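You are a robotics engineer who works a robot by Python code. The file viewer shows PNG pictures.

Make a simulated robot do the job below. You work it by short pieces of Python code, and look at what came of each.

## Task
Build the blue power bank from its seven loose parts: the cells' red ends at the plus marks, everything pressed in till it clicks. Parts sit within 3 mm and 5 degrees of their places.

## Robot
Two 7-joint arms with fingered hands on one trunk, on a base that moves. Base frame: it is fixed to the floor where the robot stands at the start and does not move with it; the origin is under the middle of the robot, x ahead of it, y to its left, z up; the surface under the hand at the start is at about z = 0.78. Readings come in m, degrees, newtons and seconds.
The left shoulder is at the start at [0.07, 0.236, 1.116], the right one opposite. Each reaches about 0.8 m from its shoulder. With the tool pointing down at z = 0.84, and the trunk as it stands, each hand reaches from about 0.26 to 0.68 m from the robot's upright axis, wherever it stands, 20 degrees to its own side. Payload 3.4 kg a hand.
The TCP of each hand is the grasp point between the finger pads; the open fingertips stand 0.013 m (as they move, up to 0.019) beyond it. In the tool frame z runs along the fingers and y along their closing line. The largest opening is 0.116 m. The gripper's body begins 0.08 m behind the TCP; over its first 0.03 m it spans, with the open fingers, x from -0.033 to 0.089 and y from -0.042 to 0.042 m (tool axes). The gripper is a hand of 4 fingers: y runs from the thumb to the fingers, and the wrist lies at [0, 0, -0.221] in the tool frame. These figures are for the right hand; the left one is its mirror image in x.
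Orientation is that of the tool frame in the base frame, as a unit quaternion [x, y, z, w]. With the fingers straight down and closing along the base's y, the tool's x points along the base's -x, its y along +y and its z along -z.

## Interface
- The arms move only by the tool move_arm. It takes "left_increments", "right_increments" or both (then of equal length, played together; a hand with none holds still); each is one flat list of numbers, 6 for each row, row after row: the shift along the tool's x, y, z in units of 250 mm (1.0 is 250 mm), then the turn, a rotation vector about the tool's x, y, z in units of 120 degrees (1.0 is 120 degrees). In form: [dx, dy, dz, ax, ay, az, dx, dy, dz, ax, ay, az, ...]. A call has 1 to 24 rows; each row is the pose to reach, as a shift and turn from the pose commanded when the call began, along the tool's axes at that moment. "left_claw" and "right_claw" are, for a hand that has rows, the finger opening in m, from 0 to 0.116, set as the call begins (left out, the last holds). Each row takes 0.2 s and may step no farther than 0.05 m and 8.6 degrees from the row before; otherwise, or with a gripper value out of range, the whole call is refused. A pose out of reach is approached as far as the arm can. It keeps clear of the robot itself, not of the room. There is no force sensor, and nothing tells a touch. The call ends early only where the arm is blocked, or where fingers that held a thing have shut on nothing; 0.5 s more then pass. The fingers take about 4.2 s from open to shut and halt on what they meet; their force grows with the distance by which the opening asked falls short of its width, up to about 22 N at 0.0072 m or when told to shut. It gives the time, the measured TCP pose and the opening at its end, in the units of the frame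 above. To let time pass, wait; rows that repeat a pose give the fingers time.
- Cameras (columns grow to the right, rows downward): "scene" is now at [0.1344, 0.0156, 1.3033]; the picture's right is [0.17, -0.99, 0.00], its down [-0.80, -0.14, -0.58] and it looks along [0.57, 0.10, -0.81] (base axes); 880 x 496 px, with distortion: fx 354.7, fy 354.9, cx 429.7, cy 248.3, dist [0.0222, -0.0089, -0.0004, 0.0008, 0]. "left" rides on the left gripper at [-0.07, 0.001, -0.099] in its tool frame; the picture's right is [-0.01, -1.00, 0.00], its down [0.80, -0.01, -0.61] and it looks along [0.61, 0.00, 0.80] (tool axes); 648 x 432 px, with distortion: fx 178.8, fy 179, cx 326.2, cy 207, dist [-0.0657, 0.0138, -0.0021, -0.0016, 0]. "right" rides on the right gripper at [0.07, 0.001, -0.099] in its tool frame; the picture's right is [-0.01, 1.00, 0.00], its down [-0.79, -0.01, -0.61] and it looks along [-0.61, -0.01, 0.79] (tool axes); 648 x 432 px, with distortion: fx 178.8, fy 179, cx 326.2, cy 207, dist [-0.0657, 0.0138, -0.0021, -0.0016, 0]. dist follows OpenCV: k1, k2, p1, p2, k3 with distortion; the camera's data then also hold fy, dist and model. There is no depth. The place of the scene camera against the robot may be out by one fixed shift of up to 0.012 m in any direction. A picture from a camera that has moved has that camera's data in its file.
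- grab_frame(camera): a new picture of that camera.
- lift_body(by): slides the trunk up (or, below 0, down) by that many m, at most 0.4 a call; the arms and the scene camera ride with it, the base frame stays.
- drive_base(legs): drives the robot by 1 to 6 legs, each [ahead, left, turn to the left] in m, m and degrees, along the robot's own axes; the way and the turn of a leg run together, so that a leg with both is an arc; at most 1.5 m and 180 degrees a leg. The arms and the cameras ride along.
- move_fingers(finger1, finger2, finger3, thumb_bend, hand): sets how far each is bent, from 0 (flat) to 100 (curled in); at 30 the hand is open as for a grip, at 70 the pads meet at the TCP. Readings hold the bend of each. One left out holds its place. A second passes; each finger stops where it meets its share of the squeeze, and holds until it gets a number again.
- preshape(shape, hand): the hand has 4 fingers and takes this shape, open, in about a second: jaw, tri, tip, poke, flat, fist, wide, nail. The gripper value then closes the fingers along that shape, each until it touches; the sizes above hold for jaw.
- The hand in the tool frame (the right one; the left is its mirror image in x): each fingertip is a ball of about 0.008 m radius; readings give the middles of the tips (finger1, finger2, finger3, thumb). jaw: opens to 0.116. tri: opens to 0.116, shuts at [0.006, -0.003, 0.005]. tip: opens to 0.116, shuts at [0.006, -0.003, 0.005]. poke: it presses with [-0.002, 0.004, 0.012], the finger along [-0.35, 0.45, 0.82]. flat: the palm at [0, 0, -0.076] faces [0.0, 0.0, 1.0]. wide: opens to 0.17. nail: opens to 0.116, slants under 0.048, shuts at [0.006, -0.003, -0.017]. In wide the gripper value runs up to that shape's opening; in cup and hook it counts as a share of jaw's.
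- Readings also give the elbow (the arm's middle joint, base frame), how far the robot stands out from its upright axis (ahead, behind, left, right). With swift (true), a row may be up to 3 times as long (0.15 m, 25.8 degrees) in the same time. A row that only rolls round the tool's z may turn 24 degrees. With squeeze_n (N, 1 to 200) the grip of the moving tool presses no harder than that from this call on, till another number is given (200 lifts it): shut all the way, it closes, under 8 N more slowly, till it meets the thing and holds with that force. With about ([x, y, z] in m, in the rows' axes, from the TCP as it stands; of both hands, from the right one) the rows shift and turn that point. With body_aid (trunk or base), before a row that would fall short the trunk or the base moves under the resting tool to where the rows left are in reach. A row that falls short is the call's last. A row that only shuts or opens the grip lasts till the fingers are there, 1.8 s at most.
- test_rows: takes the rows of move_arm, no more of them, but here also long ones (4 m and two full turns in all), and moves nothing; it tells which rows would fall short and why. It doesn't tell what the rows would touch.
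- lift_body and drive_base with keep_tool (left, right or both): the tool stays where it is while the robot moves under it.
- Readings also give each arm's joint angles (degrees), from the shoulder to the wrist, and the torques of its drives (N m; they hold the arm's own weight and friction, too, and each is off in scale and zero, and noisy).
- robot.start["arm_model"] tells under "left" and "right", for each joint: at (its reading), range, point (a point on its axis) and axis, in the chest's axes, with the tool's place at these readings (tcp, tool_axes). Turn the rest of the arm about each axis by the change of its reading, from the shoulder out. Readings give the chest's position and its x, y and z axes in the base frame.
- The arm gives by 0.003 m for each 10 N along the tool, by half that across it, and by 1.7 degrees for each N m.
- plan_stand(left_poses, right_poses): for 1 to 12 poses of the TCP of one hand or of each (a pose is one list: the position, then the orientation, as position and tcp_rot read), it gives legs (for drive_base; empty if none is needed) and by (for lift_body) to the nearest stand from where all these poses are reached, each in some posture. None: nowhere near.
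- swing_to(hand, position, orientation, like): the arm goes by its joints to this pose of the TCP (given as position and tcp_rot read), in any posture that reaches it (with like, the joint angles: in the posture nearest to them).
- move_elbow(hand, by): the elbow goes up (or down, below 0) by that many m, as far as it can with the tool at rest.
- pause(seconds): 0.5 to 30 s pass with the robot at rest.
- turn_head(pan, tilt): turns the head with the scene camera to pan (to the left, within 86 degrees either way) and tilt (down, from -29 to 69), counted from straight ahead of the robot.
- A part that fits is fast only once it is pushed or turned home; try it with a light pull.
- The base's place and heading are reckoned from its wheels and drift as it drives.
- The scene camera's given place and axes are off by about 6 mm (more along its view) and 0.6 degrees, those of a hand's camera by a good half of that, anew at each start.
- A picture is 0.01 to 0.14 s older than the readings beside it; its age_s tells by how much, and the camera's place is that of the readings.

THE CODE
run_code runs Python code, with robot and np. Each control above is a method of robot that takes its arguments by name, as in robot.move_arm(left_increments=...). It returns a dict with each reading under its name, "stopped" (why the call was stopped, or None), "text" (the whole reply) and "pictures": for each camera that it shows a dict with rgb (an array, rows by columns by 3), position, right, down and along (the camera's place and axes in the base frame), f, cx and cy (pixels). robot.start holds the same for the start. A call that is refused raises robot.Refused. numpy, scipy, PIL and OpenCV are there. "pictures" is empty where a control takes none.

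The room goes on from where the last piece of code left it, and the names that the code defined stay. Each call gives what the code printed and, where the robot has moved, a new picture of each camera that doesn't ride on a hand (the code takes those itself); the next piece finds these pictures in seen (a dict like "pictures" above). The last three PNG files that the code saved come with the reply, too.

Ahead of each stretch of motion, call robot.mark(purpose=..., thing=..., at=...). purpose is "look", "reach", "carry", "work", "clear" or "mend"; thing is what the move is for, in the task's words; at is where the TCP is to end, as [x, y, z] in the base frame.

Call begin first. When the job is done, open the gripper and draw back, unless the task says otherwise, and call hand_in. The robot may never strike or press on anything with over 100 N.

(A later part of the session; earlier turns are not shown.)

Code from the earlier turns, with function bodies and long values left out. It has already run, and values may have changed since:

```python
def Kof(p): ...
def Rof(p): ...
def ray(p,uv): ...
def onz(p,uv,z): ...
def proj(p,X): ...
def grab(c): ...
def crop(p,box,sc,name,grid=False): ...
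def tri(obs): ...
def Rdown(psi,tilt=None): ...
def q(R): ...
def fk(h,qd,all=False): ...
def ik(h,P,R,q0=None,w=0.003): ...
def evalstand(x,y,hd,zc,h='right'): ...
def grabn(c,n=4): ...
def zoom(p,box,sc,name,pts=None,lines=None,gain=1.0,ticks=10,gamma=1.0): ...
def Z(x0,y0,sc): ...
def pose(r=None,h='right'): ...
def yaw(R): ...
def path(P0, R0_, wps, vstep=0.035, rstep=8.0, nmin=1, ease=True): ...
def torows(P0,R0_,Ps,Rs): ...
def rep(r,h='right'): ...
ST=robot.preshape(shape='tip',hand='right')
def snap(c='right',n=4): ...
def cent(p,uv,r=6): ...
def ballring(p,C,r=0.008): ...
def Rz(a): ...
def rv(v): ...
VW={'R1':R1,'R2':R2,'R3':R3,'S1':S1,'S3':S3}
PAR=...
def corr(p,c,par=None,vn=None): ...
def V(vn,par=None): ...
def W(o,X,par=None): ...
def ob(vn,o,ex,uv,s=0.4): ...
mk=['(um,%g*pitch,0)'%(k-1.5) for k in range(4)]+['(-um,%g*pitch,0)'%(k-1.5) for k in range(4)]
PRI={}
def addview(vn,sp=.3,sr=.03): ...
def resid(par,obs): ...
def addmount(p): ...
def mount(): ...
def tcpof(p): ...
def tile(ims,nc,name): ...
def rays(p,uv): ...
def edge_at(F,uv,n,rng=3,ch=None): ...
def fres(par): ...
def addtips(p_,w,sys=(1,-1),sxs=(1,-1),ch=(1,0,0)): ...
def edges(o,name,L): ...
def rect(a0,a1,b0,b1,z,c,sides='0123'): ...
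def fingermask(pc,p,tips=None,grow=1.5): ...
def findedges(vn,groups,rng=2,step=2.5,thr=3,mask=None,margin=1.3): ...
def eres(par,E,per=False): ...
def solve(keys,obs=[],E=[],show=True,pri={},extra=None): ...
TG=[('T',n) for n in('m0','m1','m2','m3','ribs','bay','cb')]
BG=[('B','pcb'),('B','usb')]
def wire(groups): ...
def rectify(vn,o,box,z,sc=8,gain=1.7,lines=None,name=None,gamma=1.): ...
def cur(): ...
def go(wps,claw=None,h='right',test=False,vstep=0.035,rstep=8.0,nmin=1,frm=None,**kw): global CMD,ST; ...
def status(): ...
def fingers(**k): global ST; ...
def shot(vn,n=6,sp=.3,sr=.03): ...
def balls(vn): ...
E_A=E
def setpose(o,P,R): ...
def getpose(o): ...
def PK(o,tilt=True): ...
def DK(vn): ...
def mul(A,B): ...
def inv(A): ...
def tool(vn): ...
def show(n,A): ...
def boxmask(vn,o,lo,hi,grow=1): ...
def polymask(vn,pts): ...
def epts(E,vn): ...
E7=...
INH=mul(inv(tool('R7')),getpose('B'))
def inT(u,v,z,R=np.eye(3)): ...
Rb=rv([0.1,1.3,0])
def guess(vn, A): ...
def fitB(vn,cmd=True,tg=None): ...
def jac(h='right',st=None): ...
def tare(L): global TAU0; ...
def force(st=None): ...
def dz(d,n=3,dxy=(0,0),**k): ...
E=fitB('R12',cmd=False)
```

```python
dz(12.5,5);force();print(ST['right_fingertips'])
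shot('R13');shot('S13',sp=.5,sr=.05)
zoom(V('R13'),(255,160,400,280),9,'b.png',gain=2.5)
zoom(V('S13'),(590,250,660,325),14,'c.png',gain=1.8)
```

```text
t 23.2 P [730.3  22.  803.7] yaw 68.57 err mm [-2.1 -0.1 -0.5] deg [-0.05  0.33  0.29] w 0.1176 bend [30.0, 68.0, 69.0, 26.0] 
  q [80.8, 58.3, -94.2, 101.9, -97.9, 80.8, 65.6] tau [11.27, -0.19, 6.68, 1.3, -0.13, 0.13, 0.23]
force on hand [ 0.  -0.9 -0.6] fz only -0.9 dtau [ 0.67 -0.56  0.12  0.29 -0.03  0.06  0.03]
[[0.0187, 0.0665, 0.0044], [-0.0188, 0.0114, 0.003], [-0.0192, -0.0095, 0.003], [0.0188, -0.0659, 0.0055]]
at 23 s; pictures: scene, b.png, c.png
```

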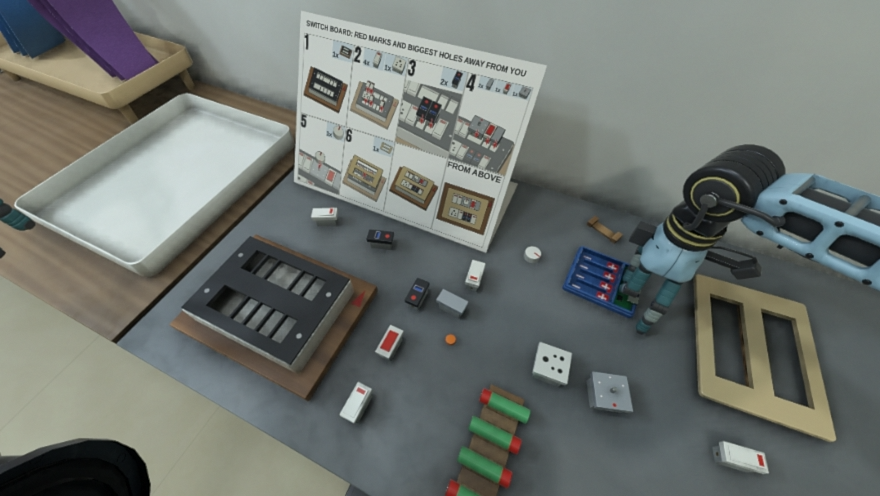

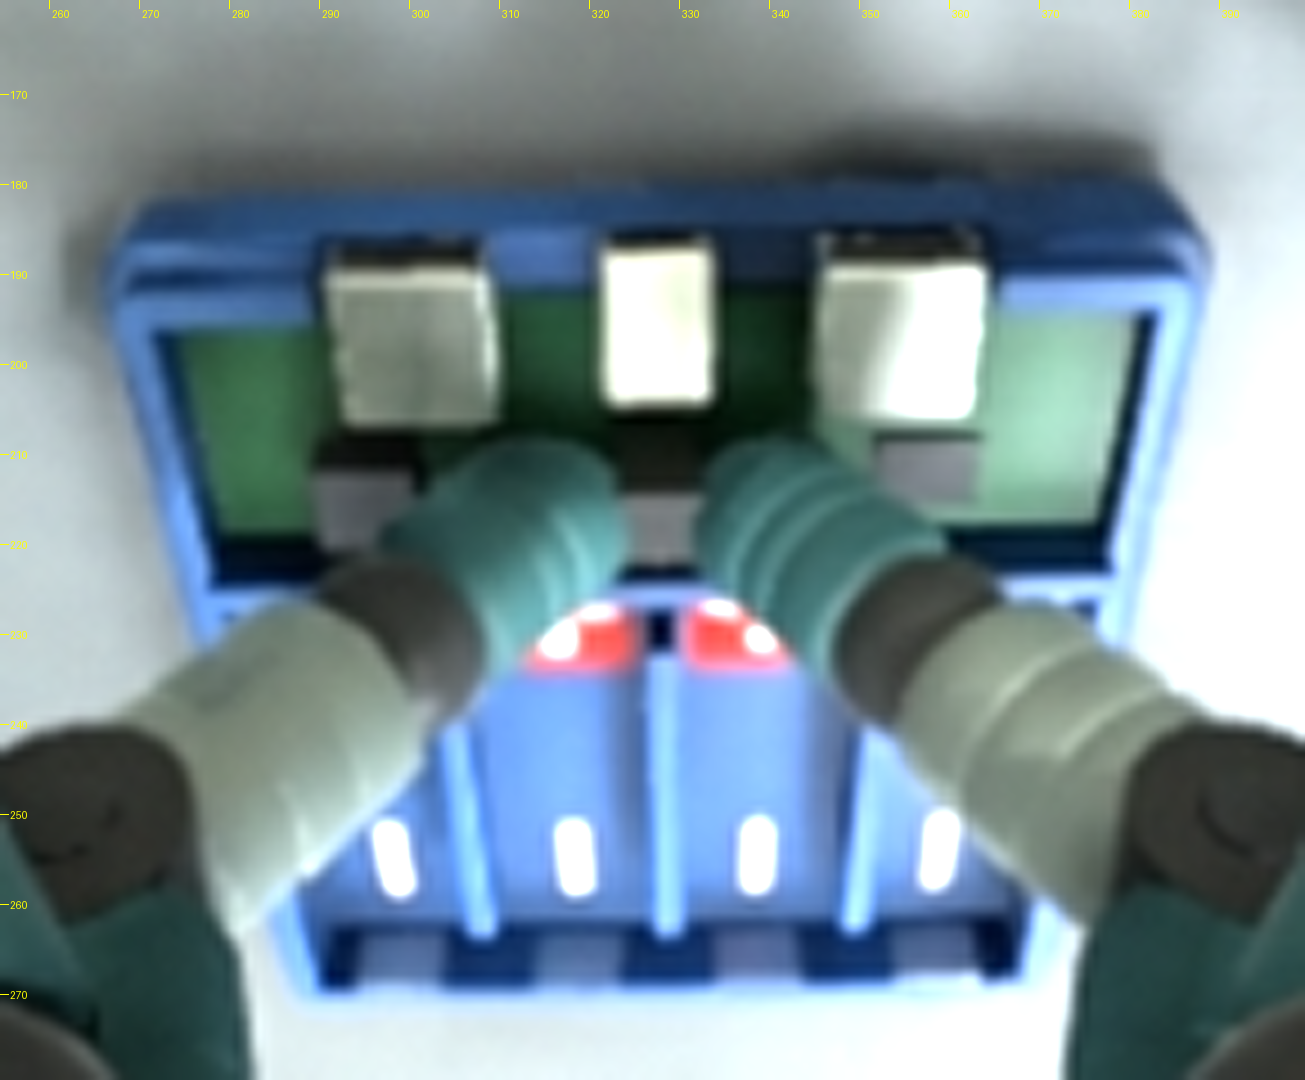

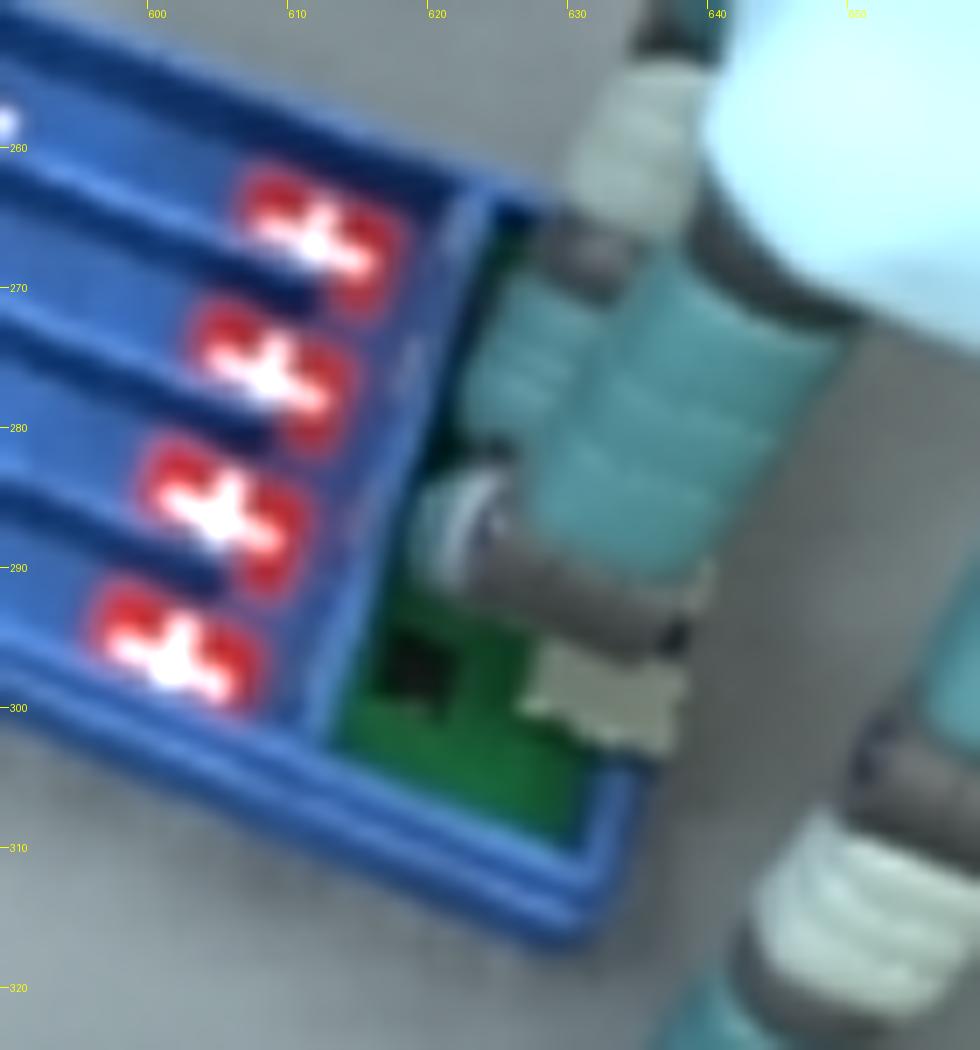

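```python
dz(-3.8,2)
robot.mark(purpose='clear',thing='circuit board of the power bank',at=[0.715,0.06,0.86])
fingers(finger2=65,finger3=65)
P,R=CMD
go([(P+[0,0,.025],R),(np.array([0.715,0.06,0.86]),Rdown(100))],frm=CMD,vstep=.02)
shot('R14');shot('S14',sp=.5,sr=.05)
zoom(V('R14'),(220,90,440,290),6,'a.png',gain=1.5)
off=np.array([0.27-0.16,0.30-0.335,0])
for up in (0,0.06):
  for n,P,ps in [('c4',[0.40,0.27,0.81],165),('c4up',[0.40,0.27,0.86],165),('c1',[0.51,0.24,0.81],165),('c1flip',[0.55,0.23,0.83],-15),('bay3',[0.768,0.076,0.81],159),('bay1',[0.762,0.078,0.81],-21),('lid',[0.387,-0.056,0.795],126),('lidup',[0.40,-0.056,0.86],126)]:
    print(up,n,end=' ');P0,R0_=CMD;Ps,Rs=path(P0,R0_,[(np.array(P)+off-[0,0,up],Rdown(ps))]);print(robot.test_rows(right_increments=torows(P0,R0_,Ps,Rs))['text'].split('right fingertips')[0].strip())
```

```text
t 23.8 P [730.2  22.3 802.4] yaw 68.63 err mm [-2.2  0.2  2. ] deg [-0.02  0.34  0.22] w 0.1176 bend [30.0, 68.0, 69.0, 26.0] 
  q [80.5, 58.2, -94.3, 101.7, -98.2, 80.5, 65.6] tau [9.76, 0.85, 5.98, 0.72, -0.19, 0.02, 0.16]
t 25.2 None fingers 0.1176 [30.0, 66.0, 64.0, 26.0] [[0.0187, 0.0665, 0.0044], [-0.0188, 0.0145, 0.0044], [-0.0187, -0.0177, 0.0039], [0.0188, -0.0659, 0.0055]]
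t 27.2 P [713.   58.7 860.7] yaw 99.92 err mm [-2.  -1.3  0.7] deg [-0.33  0.23  0.08] w 0.1175 bend [30.0, 65.0, 65.0, 26.0] 
  q [86.9, 58.1, -92.3, 109.7, -93.3, 86.2, 41.6] tau [10.98, -0.79, 6.46, 0.89, -0.15, 0.09, 0.23]
0 c4 every row is in reach
0 c4up every row is in reach
0 c1 every row is in reach
0 c1flip every row is in reach
0 bay3 every row is in reach
0 bay1 every row is in reach
0 lid every row is in reach
0 lidup right hand would fall short: row 9 (row 9: joint 4 at its end (1 is at the shoulder); short by 0.009 m and 1.0 degrees; the last pose is in reach with the trunk moved by 0.05 m; with body_aid the robot looks for a place from which the rows are in reach)
0.06 c4 every row is in reach
0.06 c4up every row is in reach
0.06 c1 every row is in reach
0.06 c1flip every row is in reach
0.06 bay3 every row is in reach
0.06 bay1 every row is in reach
0.06 lid every row is in reach
0.06 lidup every row is in reach
at 27 s; pictures: scene, a.png
```

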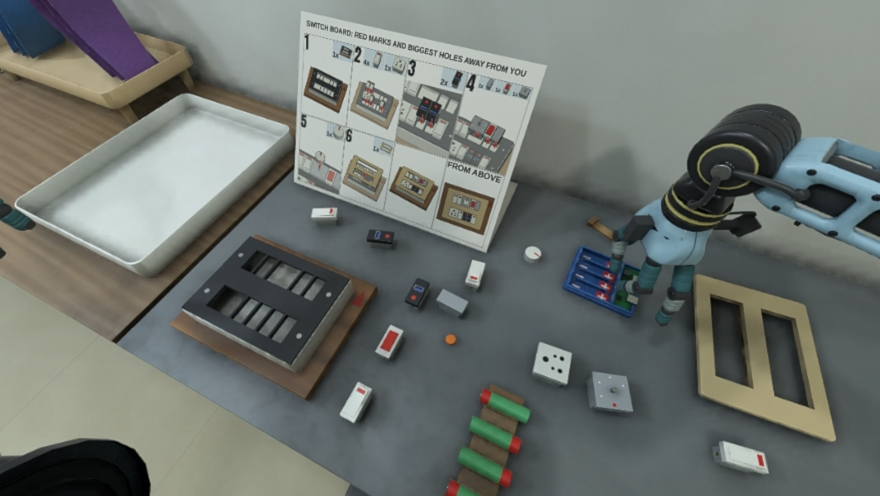

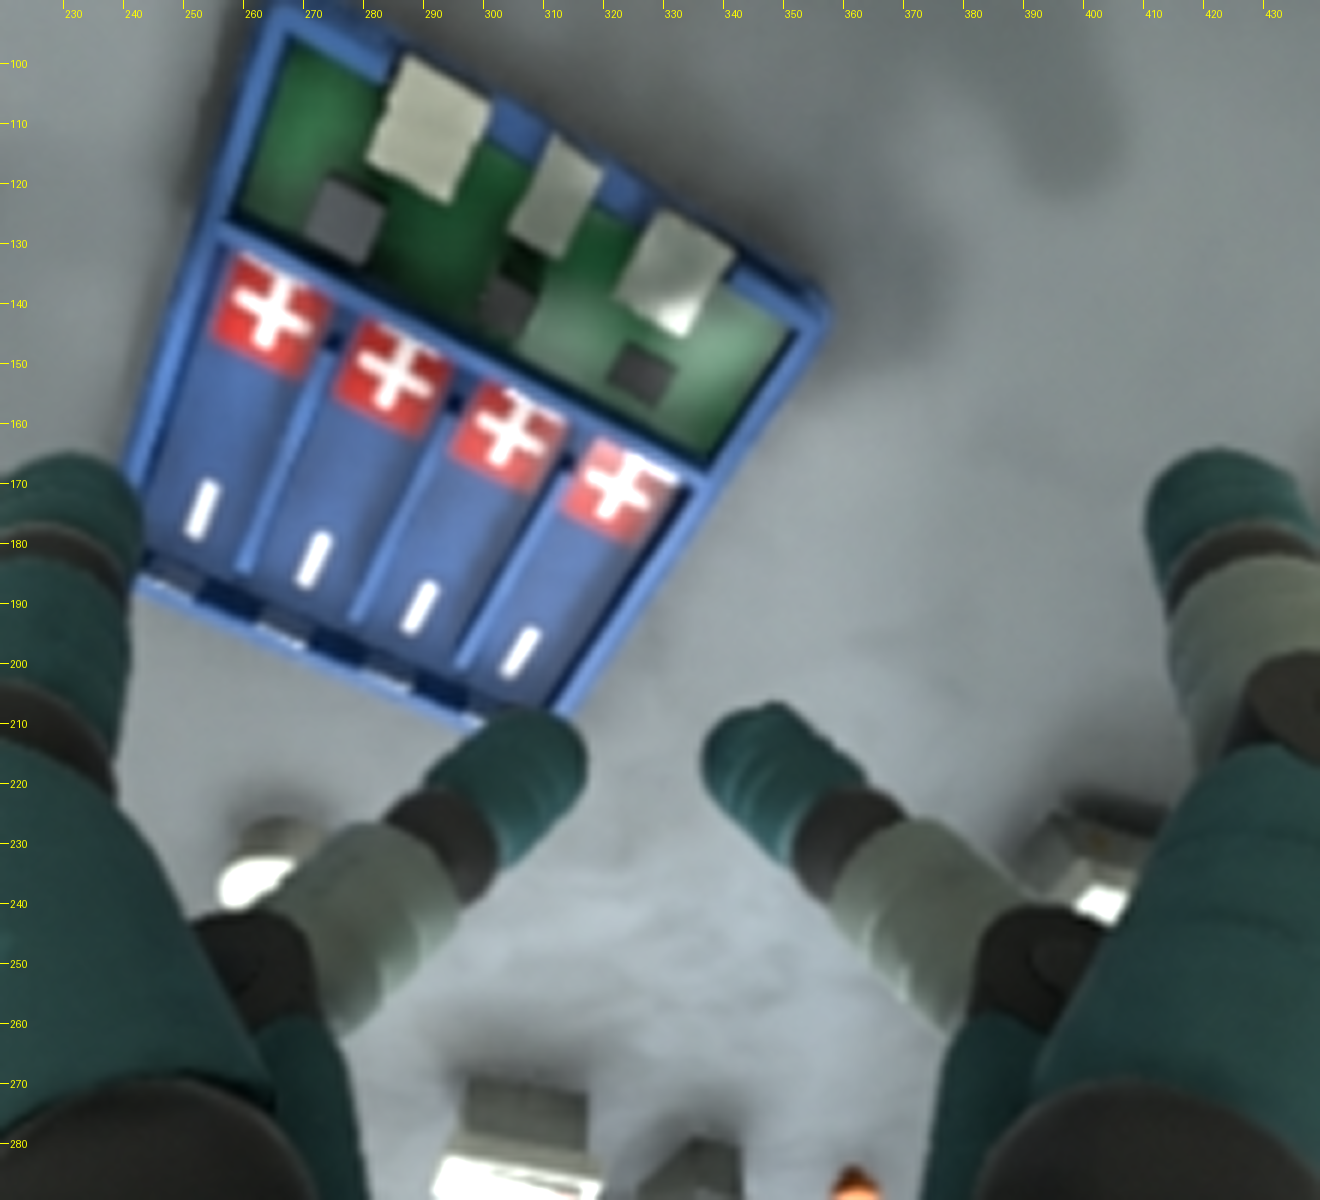

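```python
robot.mark(purpose='reach',thing='cell',at=[0.605,0.095,0.86])
ST=robot.drive_base(legs=[[-0.11,0.035,0]]);print(ST['stopped'],ST['robot x, y, heading'],ST['right_position'],ST['chest position'])
shot('R15');shot('S15',sp=.5,sr=.05)
uv=proj(V('S15'),[0.475,0.25,0.79])[0];print(uv)
zoom(V('S15'),(uv[0]-60,uv[1]-65,uv[0]+60,uv[1]+65),8,'a.png',gain=1.5)
# refine the tray's shape with the new views (each view free)
for vn in ('R2','R3','R4','R7','R14'): addview(vn,3,.25)
z14=Z(220,90,6)
O14=[]
for e,a in zip(mk,[(620,487),(512,432),(395,374),(273,312),(521,651),(421,607),(315,560),(202,510)]): O14.append(('R14','T',compile(e,'','eval'),np.array(z14(*a)),.5,e))
solve(DK('R14'),O14)
for it in range(2):
    ET=[e for e in E_A+E7 if e[1]=='T' and e[0][0]=='R']+findedges('R14',[g for g in TG if g[1]!='bay'],1.6)
    solve(['um','Wi','u0','u1','u2','u3','H','Hd','Nh','Rh','Sq','Ml','Mw','Rw']+sum([DK(v) for v in ('R2','R3','R4','R7','R14')],[]),[],ET,show=it)
zoom(V('R14'),(230,80,370,220),8,'b.png',gain=1.5,lines=wire(TG))
```

```text
None [0.1587, 0.3315, -0.3] [0.6089, 0.0945, 0.8571] [0.1619, 0.3297, 1.116]
[512.6299 362.881 ]
rms 0.44 R14d0=-0.88(0.96), R14d1=0.70(0.96), R14d2=1.22(1.21), R14d3=-0.07(0.24), R14d4=-0.12(0.25), R14d5=0.32(0.28)
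rms 0.47 um=21.17(0.02), Wi=43.20(0.04), u0=-34.50(0.05), u1=33.05(0.07), u2=36.14(0.08), u3=64.29(0.09), H=9.58(0.09), Hd=12.70(0.11), Nh=4.34(0.12), Rh=8.91(0.07), Sq=9.06(0.02), Ml=6.55(0.02), Mw=1.50(0.01), Rw=1.38(0.01), R2d0=0.11(0.61), R2d1=1.98(0.60), R2d2=0.15(0.22), R2d3=0.23(0.17), R2d4=-0.05(0.15), R2d5=0.11(0.10), R3d0=0.16(0.26), R3d1=-0.40(0.24), R3d2=0.15(0.19), R3d3=-0.01(0.09), R3d4=-0.04(0.08), R3d5=-0.08(0.07), R4d0=-0.05(0.23), R4d1=-0.37(0.20), R4d2=-0.03(0.16), R4d3=-0.02(0.08), R4d4=-0.04(0.08), R4d5=-0.08(0.07), R7d0=-2.44(0.55), R7d1=-0.10(0.43), R7d2=0.64(0.35), R7d3=-0.26(0.13), R7d4=-0.11(0.17), R7d5=0.01(0.09), R14d0=-0.31(0.64), R14d1=-0.62(0.74), R14d2=1.10(0.26), R14d3=-0.42(0.21), R14d4=-0.30(0.17), R14d5=0.51(0.10)
at 29 s; pictures: scene, a.png, b.png
```

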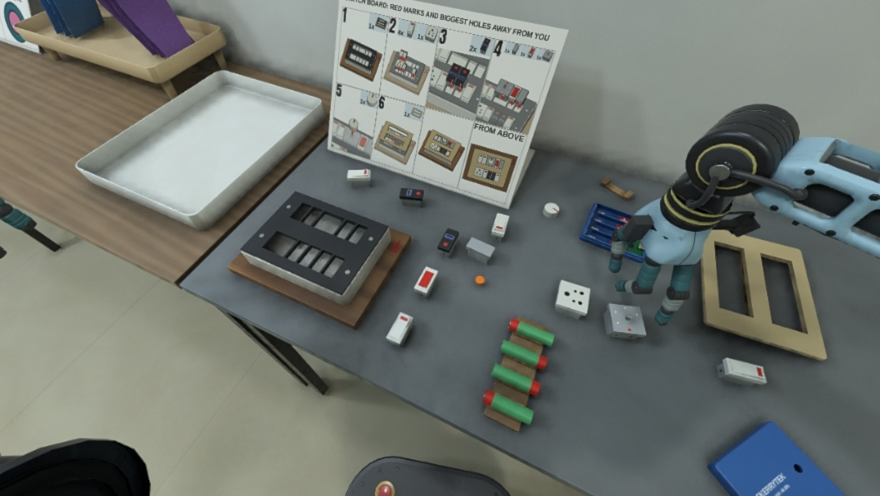

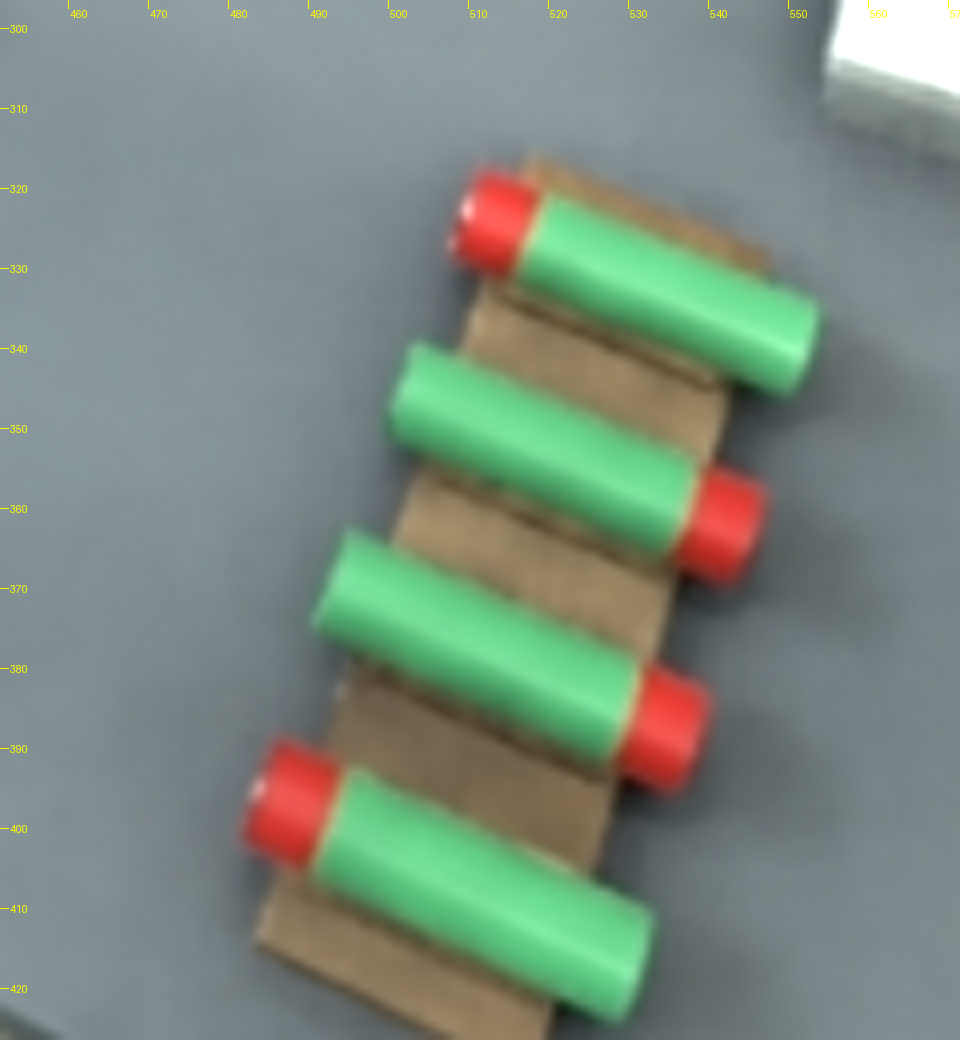

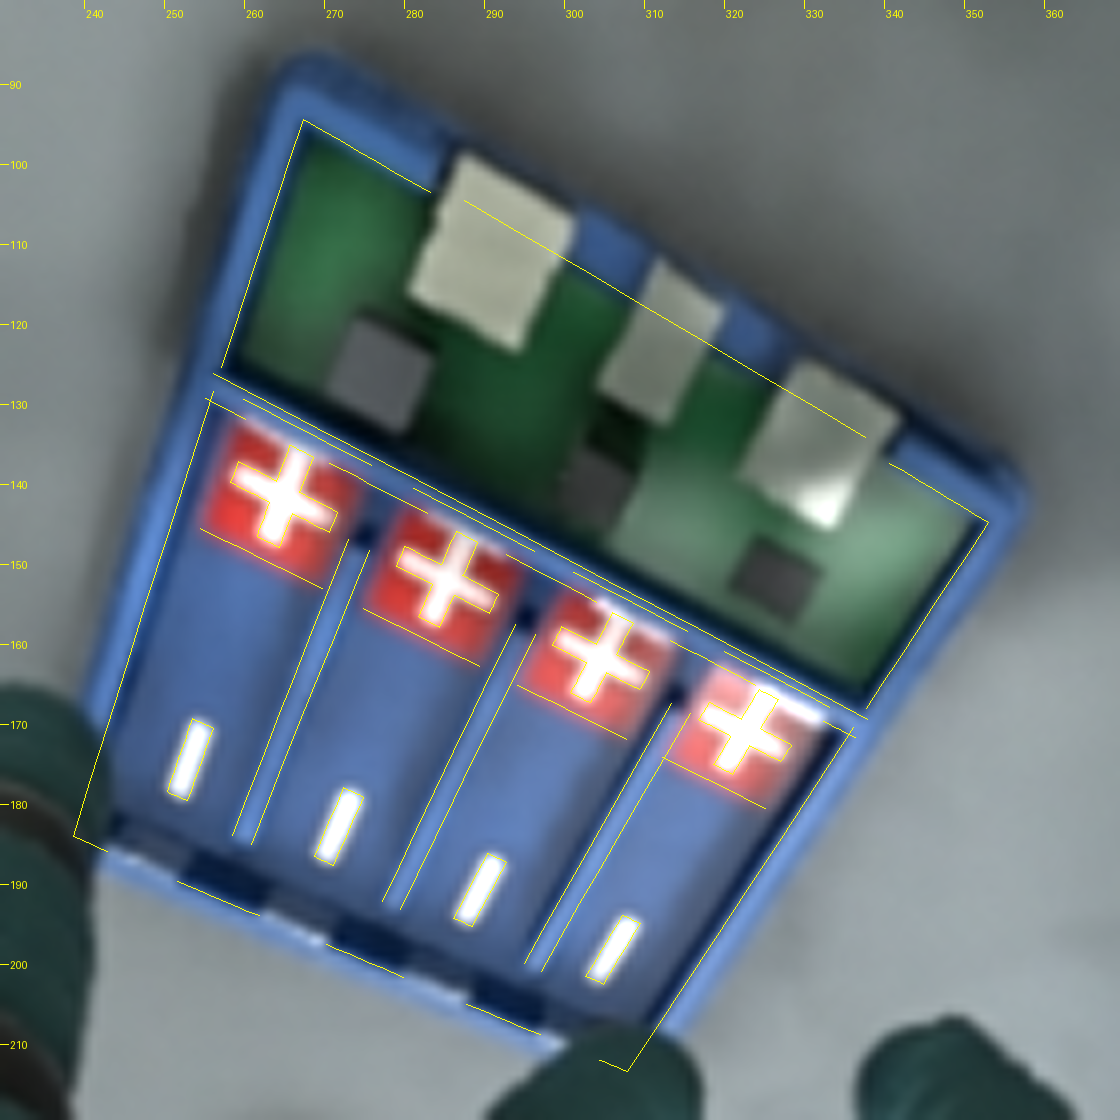

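```python
PAR.update(Cl=32.5,Cr=9.,Cq=9.3,Cb=19.5)
GR=np.array([-.6,1.2,-.6]);RG=np.array([1,-.6,-.4])
def celledges(vn,o,parts='sber',arc=62):
    c=mul(inv(getpose(o)),(V(vn)['position'],np.eye(3)))[0]*1000
    ph=np.arctan2(c[2],c[1]);d=np.arccos(PAR['Cr']/np.hypot(c[1],c[2]));L=[]
    pt=lambda x,r,a:f'({x},{r}*{np.cos(a):.5f},{r}*{np.sin(a):.5f})'
    for k,a in enumerate((ph-d,ph+d)):
        n=(0,np.cos(a),np.sin(a))
        if 's' in parts or ('u' in parts and np.sin(a)>0.1):
            L+=[(pt('-Cl+1','Cr',a),pt('Cb-1','Cr',a),n,GR),(pt('Cb+1','Cq',a),pt('Cl-1','Cq',a),n,RG)]
    px=V(vn)['f']/np.linalg.norm(c);st=max(3.2/px/9,np.radians(20))
    for a in ph+np.arange(-int(np.radians(arc)/st),int(np.radians(arc)/st)+1)*st:
        h=st/2/max(np.cos(a-ph),.5)
        tg=lambda x,r,s:f'({x},{r}*{np.cos(a)-s*h*np.sin(a):.5f},{r}*{np.sin(a)+s*h*np.cos(a):.5f})'
        if 'b' in parts: L.append((tg('Cb','Cq',-1),tg('Cb','Cq',1),(-1,0,0),np.array([1,-1,0.])))
        if 'e' in parts: L.append((tg('-Cl','Cr',-1),tg('-Cl','Cr',1),(-1,0,0),GR))
        if 'r' in parts and c[0]<40: L.append((tg('Cl','Cq',-1),tg('Cl','Cq',1),(1,0,0),RG))
    edges(o,vn,L);return [(o,vn)]
zz=Z(452,297,8)
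for o,a,b in [('K1',(810,352),(462,213)),('K2',(402,380),(752,535)),('K3',(333,578),(697,740)),('K4',(640,970),(258,790))]:
    A,B=onz(V('S15'),zz(*a),.794),onz(V('S15'),zz(*b),.794);d=B-A
    setpose(o,(A+B)/2,Rz(np.degrees(np.arctan2(d[1],d[0]))));print(o,np.linalg.norm(d))
KS=['K1','K2','K3','K4']
for it in range(2):
    EK=findedges('S15',sum([celledges('S15',o) for o in KS],[]),2)
    solve([o+k for o in KS for k in 'xya']+['Cl','Cr','Cq','Cb'],[],EK,show=it)
def cellgrip(o,psi,h):
    # tool pose with the near pair's ball centres h mm above the cell's axis
    R=Rdown(psi);return W(o,[0,0,0])+[0,0,h/1000]-R@[.019,0,.005],R
g=cellgrip('K2',PAR['K2a']+270,36)
robot.mark(purpose='reach',thing='cell',at=[float(x) for x in cellgrip('K2',PAR['K2a']+270,11)[0]])
fingers(finger1=42,thumb_bend=42,finger2=22,finger3=22)
P,R=cur()
go([(P*.35+g[0]*.65+[0,0,.016],Rdown(145)),g],rstep=8.4)
shot('R16',sp=1.2,sr=.15);shot('S16',sp=.5,sr=.05);print(ST['right_fingertips'])
zoom(V('R16'),(190,60,460,290),5,'a.png',gain=1.5,lines=wire(sum([celledges('R16',o) for o in KS],[]))+balls('R16'))
```

```text
K1 0.06668141939799783
K2 0.0654560327772294
K3 0.06537883005649146
K4 0.0661767751445112
rms 0.36 K1x=525.74(0.12), K1y=225.22(0.16), K1a=74.13(0.35), K2x=488.93(0.11), K2y=236.61(0.11), K2a=-105.69(0.31), K3x=451.82(0.10), K3y=247.04(0.11), K3a=-105.83(0.28), K4x=414.41(0.09), K4y=256.67(0.12), K4a=74.11(0.25), Cl=32.45(0.08), Cr=8.75(0.06), Cq=8.85(0.09), Cb=20.75(0.12)
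t 29.9 None fingers 0.0943 [35.0, 46.0, 46.0, 41.0] [[0.0185, 0.0591, 0.0059], [-0.0192, 0.0424, 0.0069], [-0.0183, -0.0417, 0.0071], [0.0188, -0.0501, 0.005]]
t 32.2 P [469.6 238.9 834.1] yaw 164.34 err mm [-1.  -2.9 -0.9] deg [ 0.03  0.08 -0.03] w 0.0831 bend [42.0, 22.0, 22.0, 41.0] 
  q [83.8, 40.3, -97.1, 131.4, -101.1, 84.8, 17.4] tau [9.18, -0.55, 5.74, 1.53, -0.11, -0.05, 0.23]
[[0.0185, 0.0499, 0.0053], [-0.0184, 0.0727, 0.0017], [-0.0191, -0.0734, 0.0018], [0.0191, -0.0481, 0.0051]]
at 32 s; pictures: scene, a.png
```

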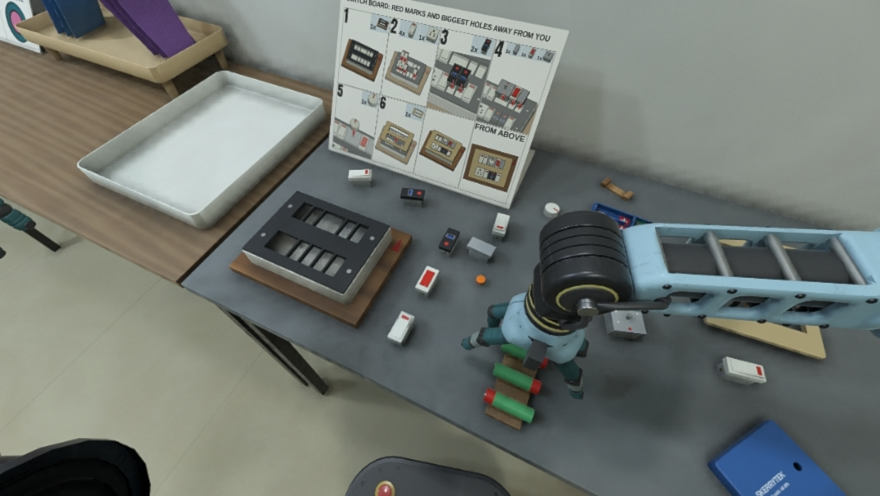

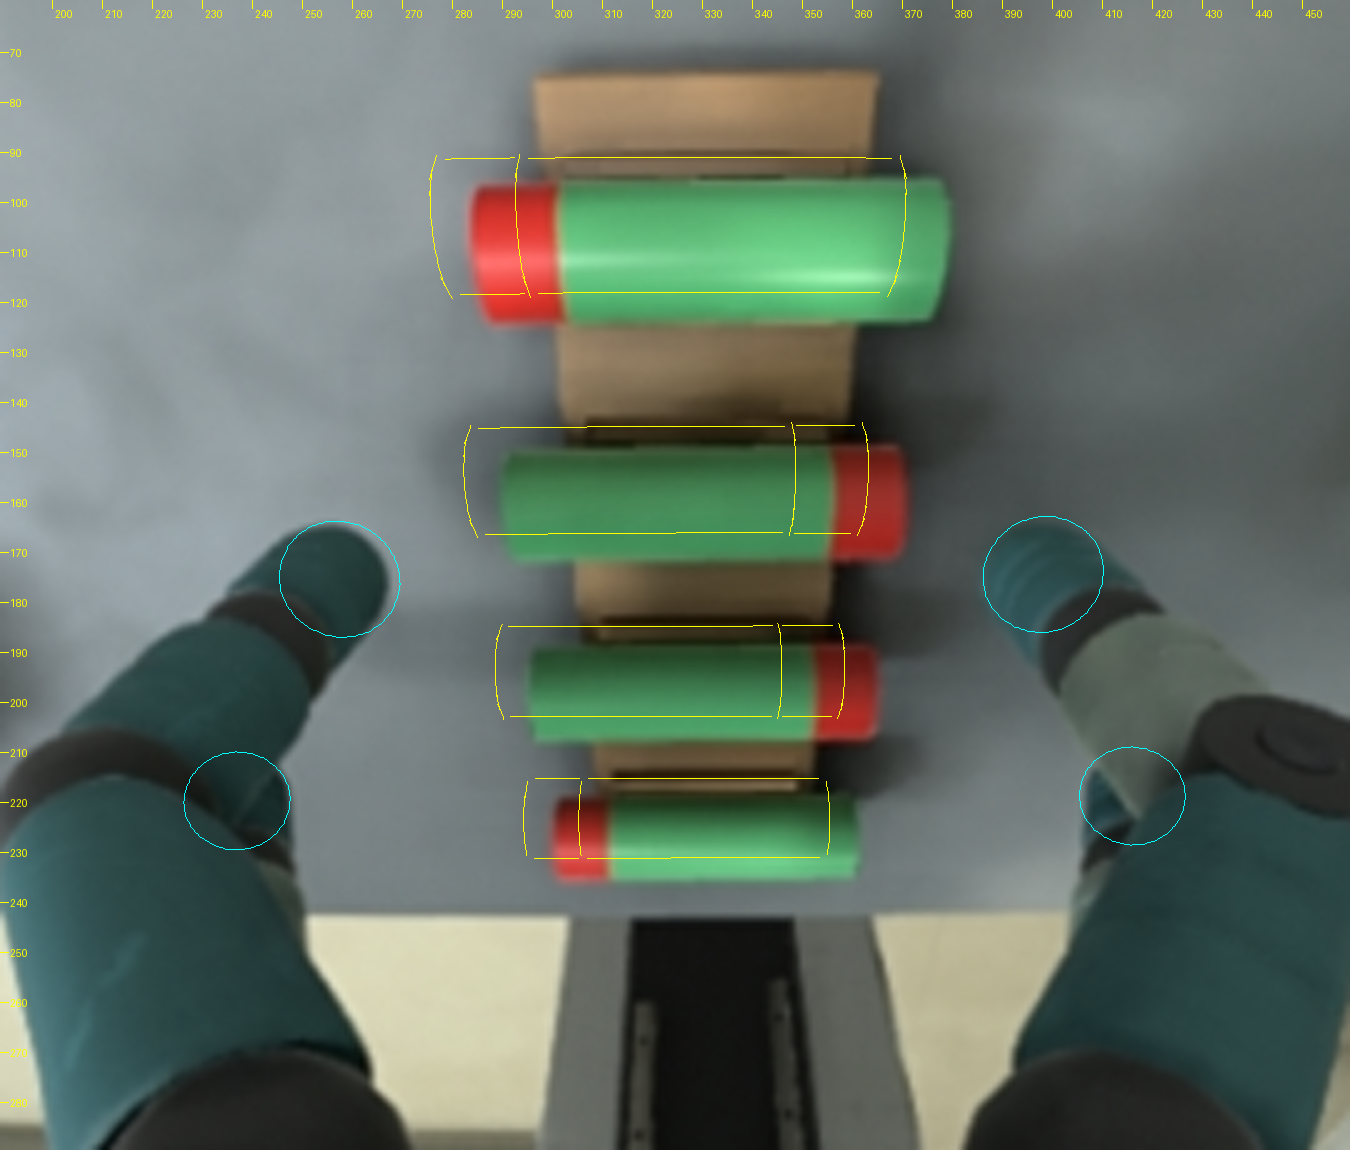

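```python
zz=Z(190,60,5)
for o,a,b in [('K1',(947,250),(475,252)),('K2',(502,505),(905,502)),('K3',(530,695),(878,692)),('K4',(858,838),(553,840))]:
    A,B=onz(V('R16'),zz(*a),.794),onz(V('R16'),zz(*b),.794);d=B-A
    setpose(o,(A+B)/2,Rz(np.degrees(np.arctan2(d[1],d[0]))))
PAR.update(Cl=32.5,Cr=9.1,Cq=9.2)
samez=lambda par:[(par[o+'z']-par['K1z'])/.05 for o in KS[1:]]
for it in range(3):
    EK16=findedges('R16',sum([celledges('R16',o) for o in KS],[]),2.5)
    solve([o+k for o in KS for k in 'xyza']+['Cr','Cq','Cb'],[],EK16,show=it==2,extra=samez)
g=cellgrip('K2',PAR['K2a']+270,14);g1=cellgrip('K2',PAR['K2a']+270,26)
go([g1,g],vstep=.009,frm=tool('R16'),squeeze_n=22)
shot('R17');PRI.update(guess('R17',CMD));print(ST['right_fingertips'])
for it in range(3):
    EK17=findedges('R17',sum([celledges('R17',o) for o in KS],[]),2.5)
    solve(DK('R17'),[],EK17,show=it==2)
show('tool',tool('R17'));show('cmd',CMD);show('cell in tool',mul(inv(tool('R17')),getpose('K2')))
zoom(V('R17'),(230,90,425,260),7,'a.png',gain=1.5,lines=wire(sum([celledges('R17',o) for o in KS],[]))+balls('R17'))
```

```text
rms 0.62 K1x=521.14(0.05), K1y=220.57(0.04), K1z=796.41(0.14), K1a=74.71(0.11), K2x=484.04(0.08), K2y=231.64(0.05), K2z=796.41(0.15), K2a=-105.45(0.17), K3x=446.86(0.12), K3y=241.98(0.06), K3z=796.41(0.15), K3a=-105.49(0.23), K4x=408.81(0.17), K4y=251.71(0.08), K4z=796.41(0.15), K4a=74.81(0.33), Cr=9.14(0.04), Cq=9.10(0.05), Cb=20.71(0.05)
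t 33.7 P [466.7 237.7 815.9] yaw 164.62 err mm [0.9 0.9 0.5] deg [ 0.07 -0.02 -0.06] w 0.0831 bend [42.0, 22.0, 22.0, 41.0] 
  q [81.9, 40.7, -99.1, 131.4, -104.3, 83.2, 17.0] tau [9.19, -0.01, 5.59, 1.65, -0.08, -0.01, 0.17]
[[0.0185, 0.0499, 0.0053], [-0.0188, 0.0737, 0.0011], [-0.0188, -0.0736, 0.0023], [0.0191, -0.0481, 0.0051]]
rms 1.04 R17d0=1.23(0.22), R17d1=0.64(0.16), R17d2=-0.20(0.07), R17d3=0.16(0.06), R17d4=0.05(0.08), R17d5=-0.16(0.06)
tool [466.21 236.4  816.22] [ -15.22   -0.13 -179.87]
cmd [465.73 236.7  815.41] [-15.45   0.   180.  ]
cell in tool [18.41 -0.05 19.86] [ 90.22   0.13 179.87]
at 34 s; pictures: scene, a.png
```

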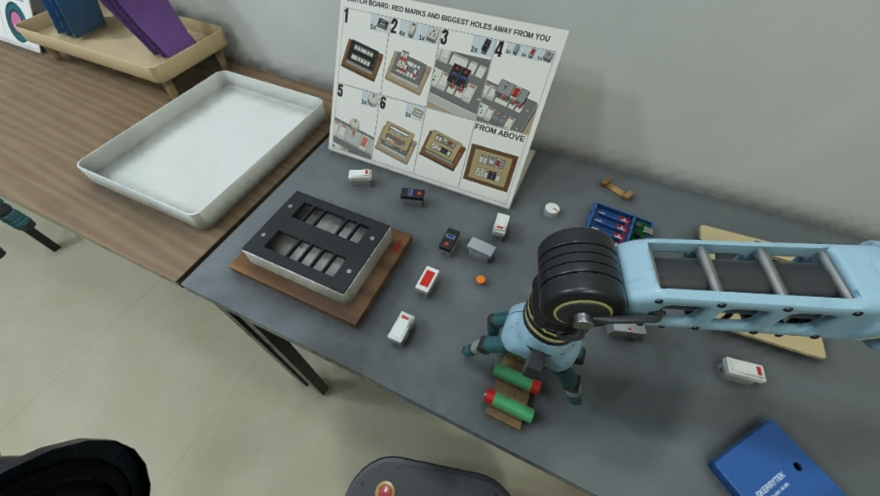

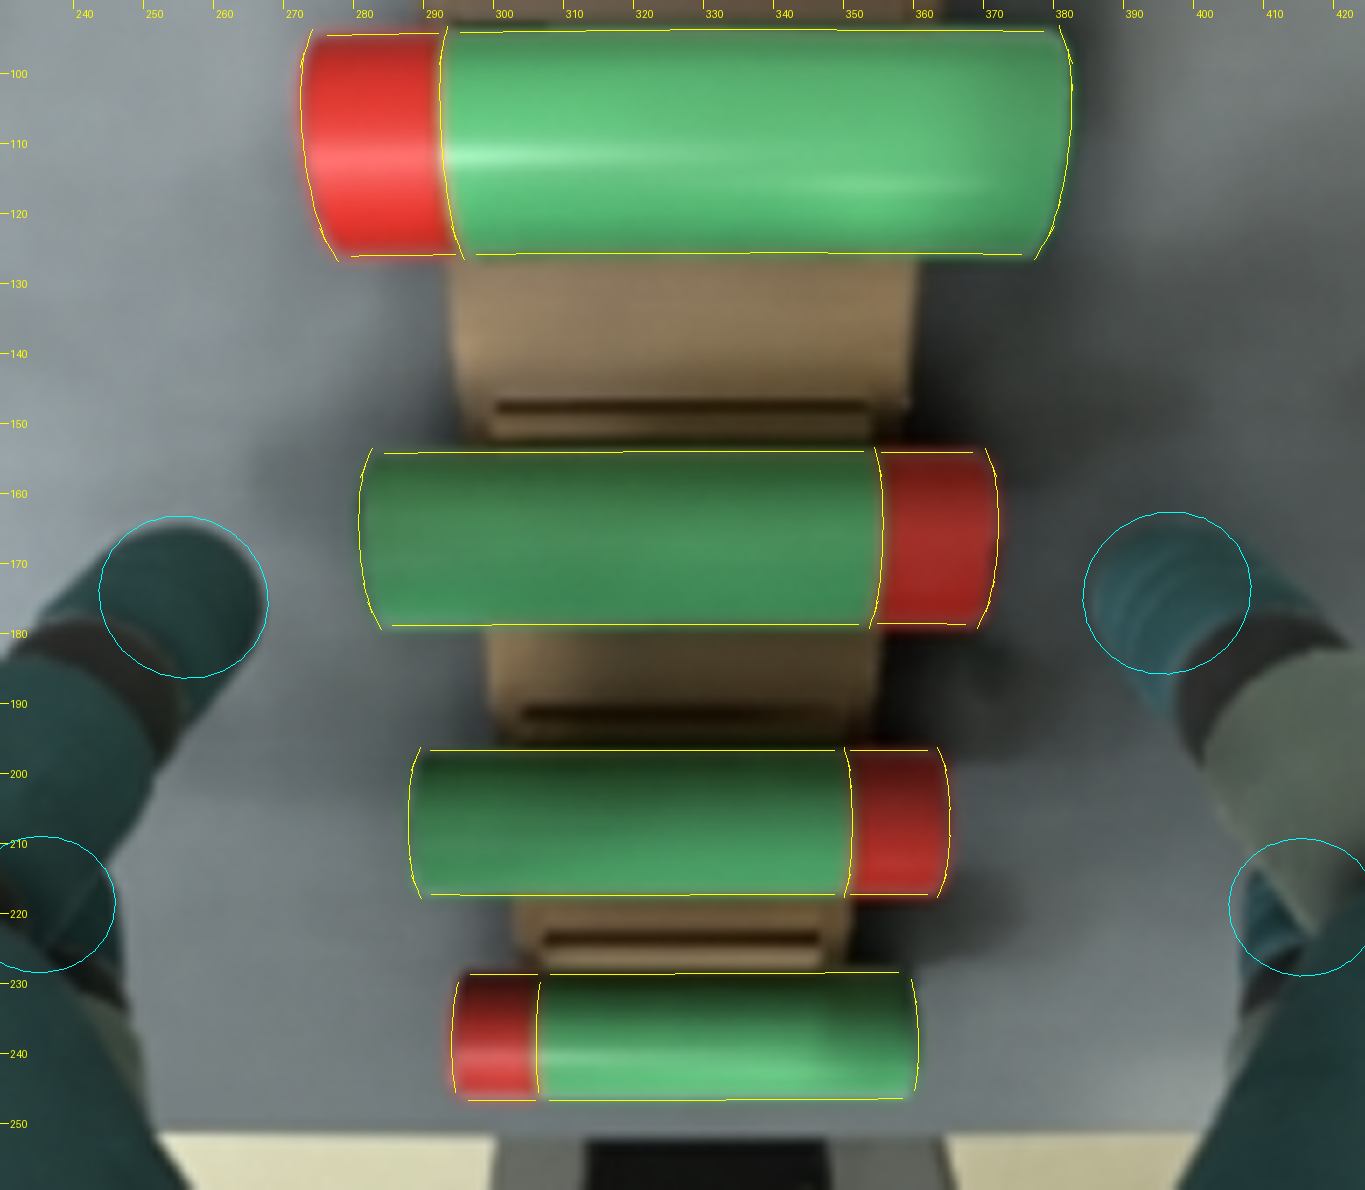

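```python
def balls(vn):
    pc=V(vn);P,R=tool(vn);return [(ballring(pc,P+R@np.array([.019*np.sign(t[0]),t[1],t[2]])),'cyan') for t in VW[vn]['st']['right_fingertips']]
_fm=fingermask
def fingermask(pc,p,tips=None,grow=1.5): return _fm(corr(p,'R'),p,tips,grow)
go([cellgrip('K2',PAR['K2a']+270,10.3)],nmin=2,frm=tool('R17'))
fingers(finger1=56,thumb_bend=56)
robot.mark(purpose='carry',thing='cell',at=[0.728,0.093,0.809])
dz(10,2);print(ST['right_fingertips'])
shot('R18');PRI.update(guess('R18',CMD));shot('S18')
PAR['K2z']+=10
def fitcell(vn,o,parts='sber',n=3,pri={},mask=None):
    for it in range(n):
        E=findedges(vn,celledges(vn,o,parts),2.5,mask=mask);solve([o+k for k in('x','y','z','a','r1')],[],E,show=it==n-1,pri=pri)
    return E
E=fitcell('R18','K2');show('cell in tool',mul(inv(tool('R18')),getpose('K2')))
zoom(V('R18'),(240,130,415,220),8,'a.png',gain=1.7,lines=wire(celledges('R18','K2'))+balls('R18'),pts=epts(E,'R18'))
zoom(V('R18'),(240,130,415,220),8,'b.png',gain=1.7)
```

```text
t 34.4 P [466.5 237.2 811.2] yaw 164.20 err mm [ 0.8  0.5 -0.5] deg [ 0.11 -0.    0.35] w 0.0831 bend [42.0, 22.0, 22.0, 41.0] 
  q [81.4, 40.4, -99.6, 131.0, -105.0, 82.9, 17.5] tau [9.0, 0.01, 5.42, 1.74, -0.15, -0.02, 0.21]
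t 35.5 None fingers 0.0601 [40.0, 22.0, 22.0, 58.0] [[0.0186, 0.0505, 0.005], [-0.0188, 0.0737, 0.0011], [-0.0188, -0.0736, 0.0023], [0.0194, -0.0237, 0.0042]]
t 36.7 P [467.6 237.  821.9] yaw 164.15 err mm [1.8 0.3 0.2] deg [ 0.   -0.03  0.4 ] w 0.0601 bend [40.0, 22.0, 22.0, 58.0] 
  q [82.3, 40.6, -98.4, 131.4, -103.3, 83.8, 17.5] tau [9.99, -0.88, 5.93, 1.37, -0.01, 0.1, 0.17]
[[0.019, 0.0519, 0.0048], [-0.0188, 0.0737, 0.0011], [-0.0188, -0.0736, 0.0023], [0.0197, -0.0231, 0.0045]]
rms 0.23 K2x=484.63(11.22), K2y=231.11(48.70), K2z=810.90(1.57), K2a=-103.24(1.82), K2r1=-1.11(3.79)
cell in tool [19.7   0.36 10.81] [  87.79    1.11 -180.  ]
at 37 s; pictures: scene, a.png, b.png
```

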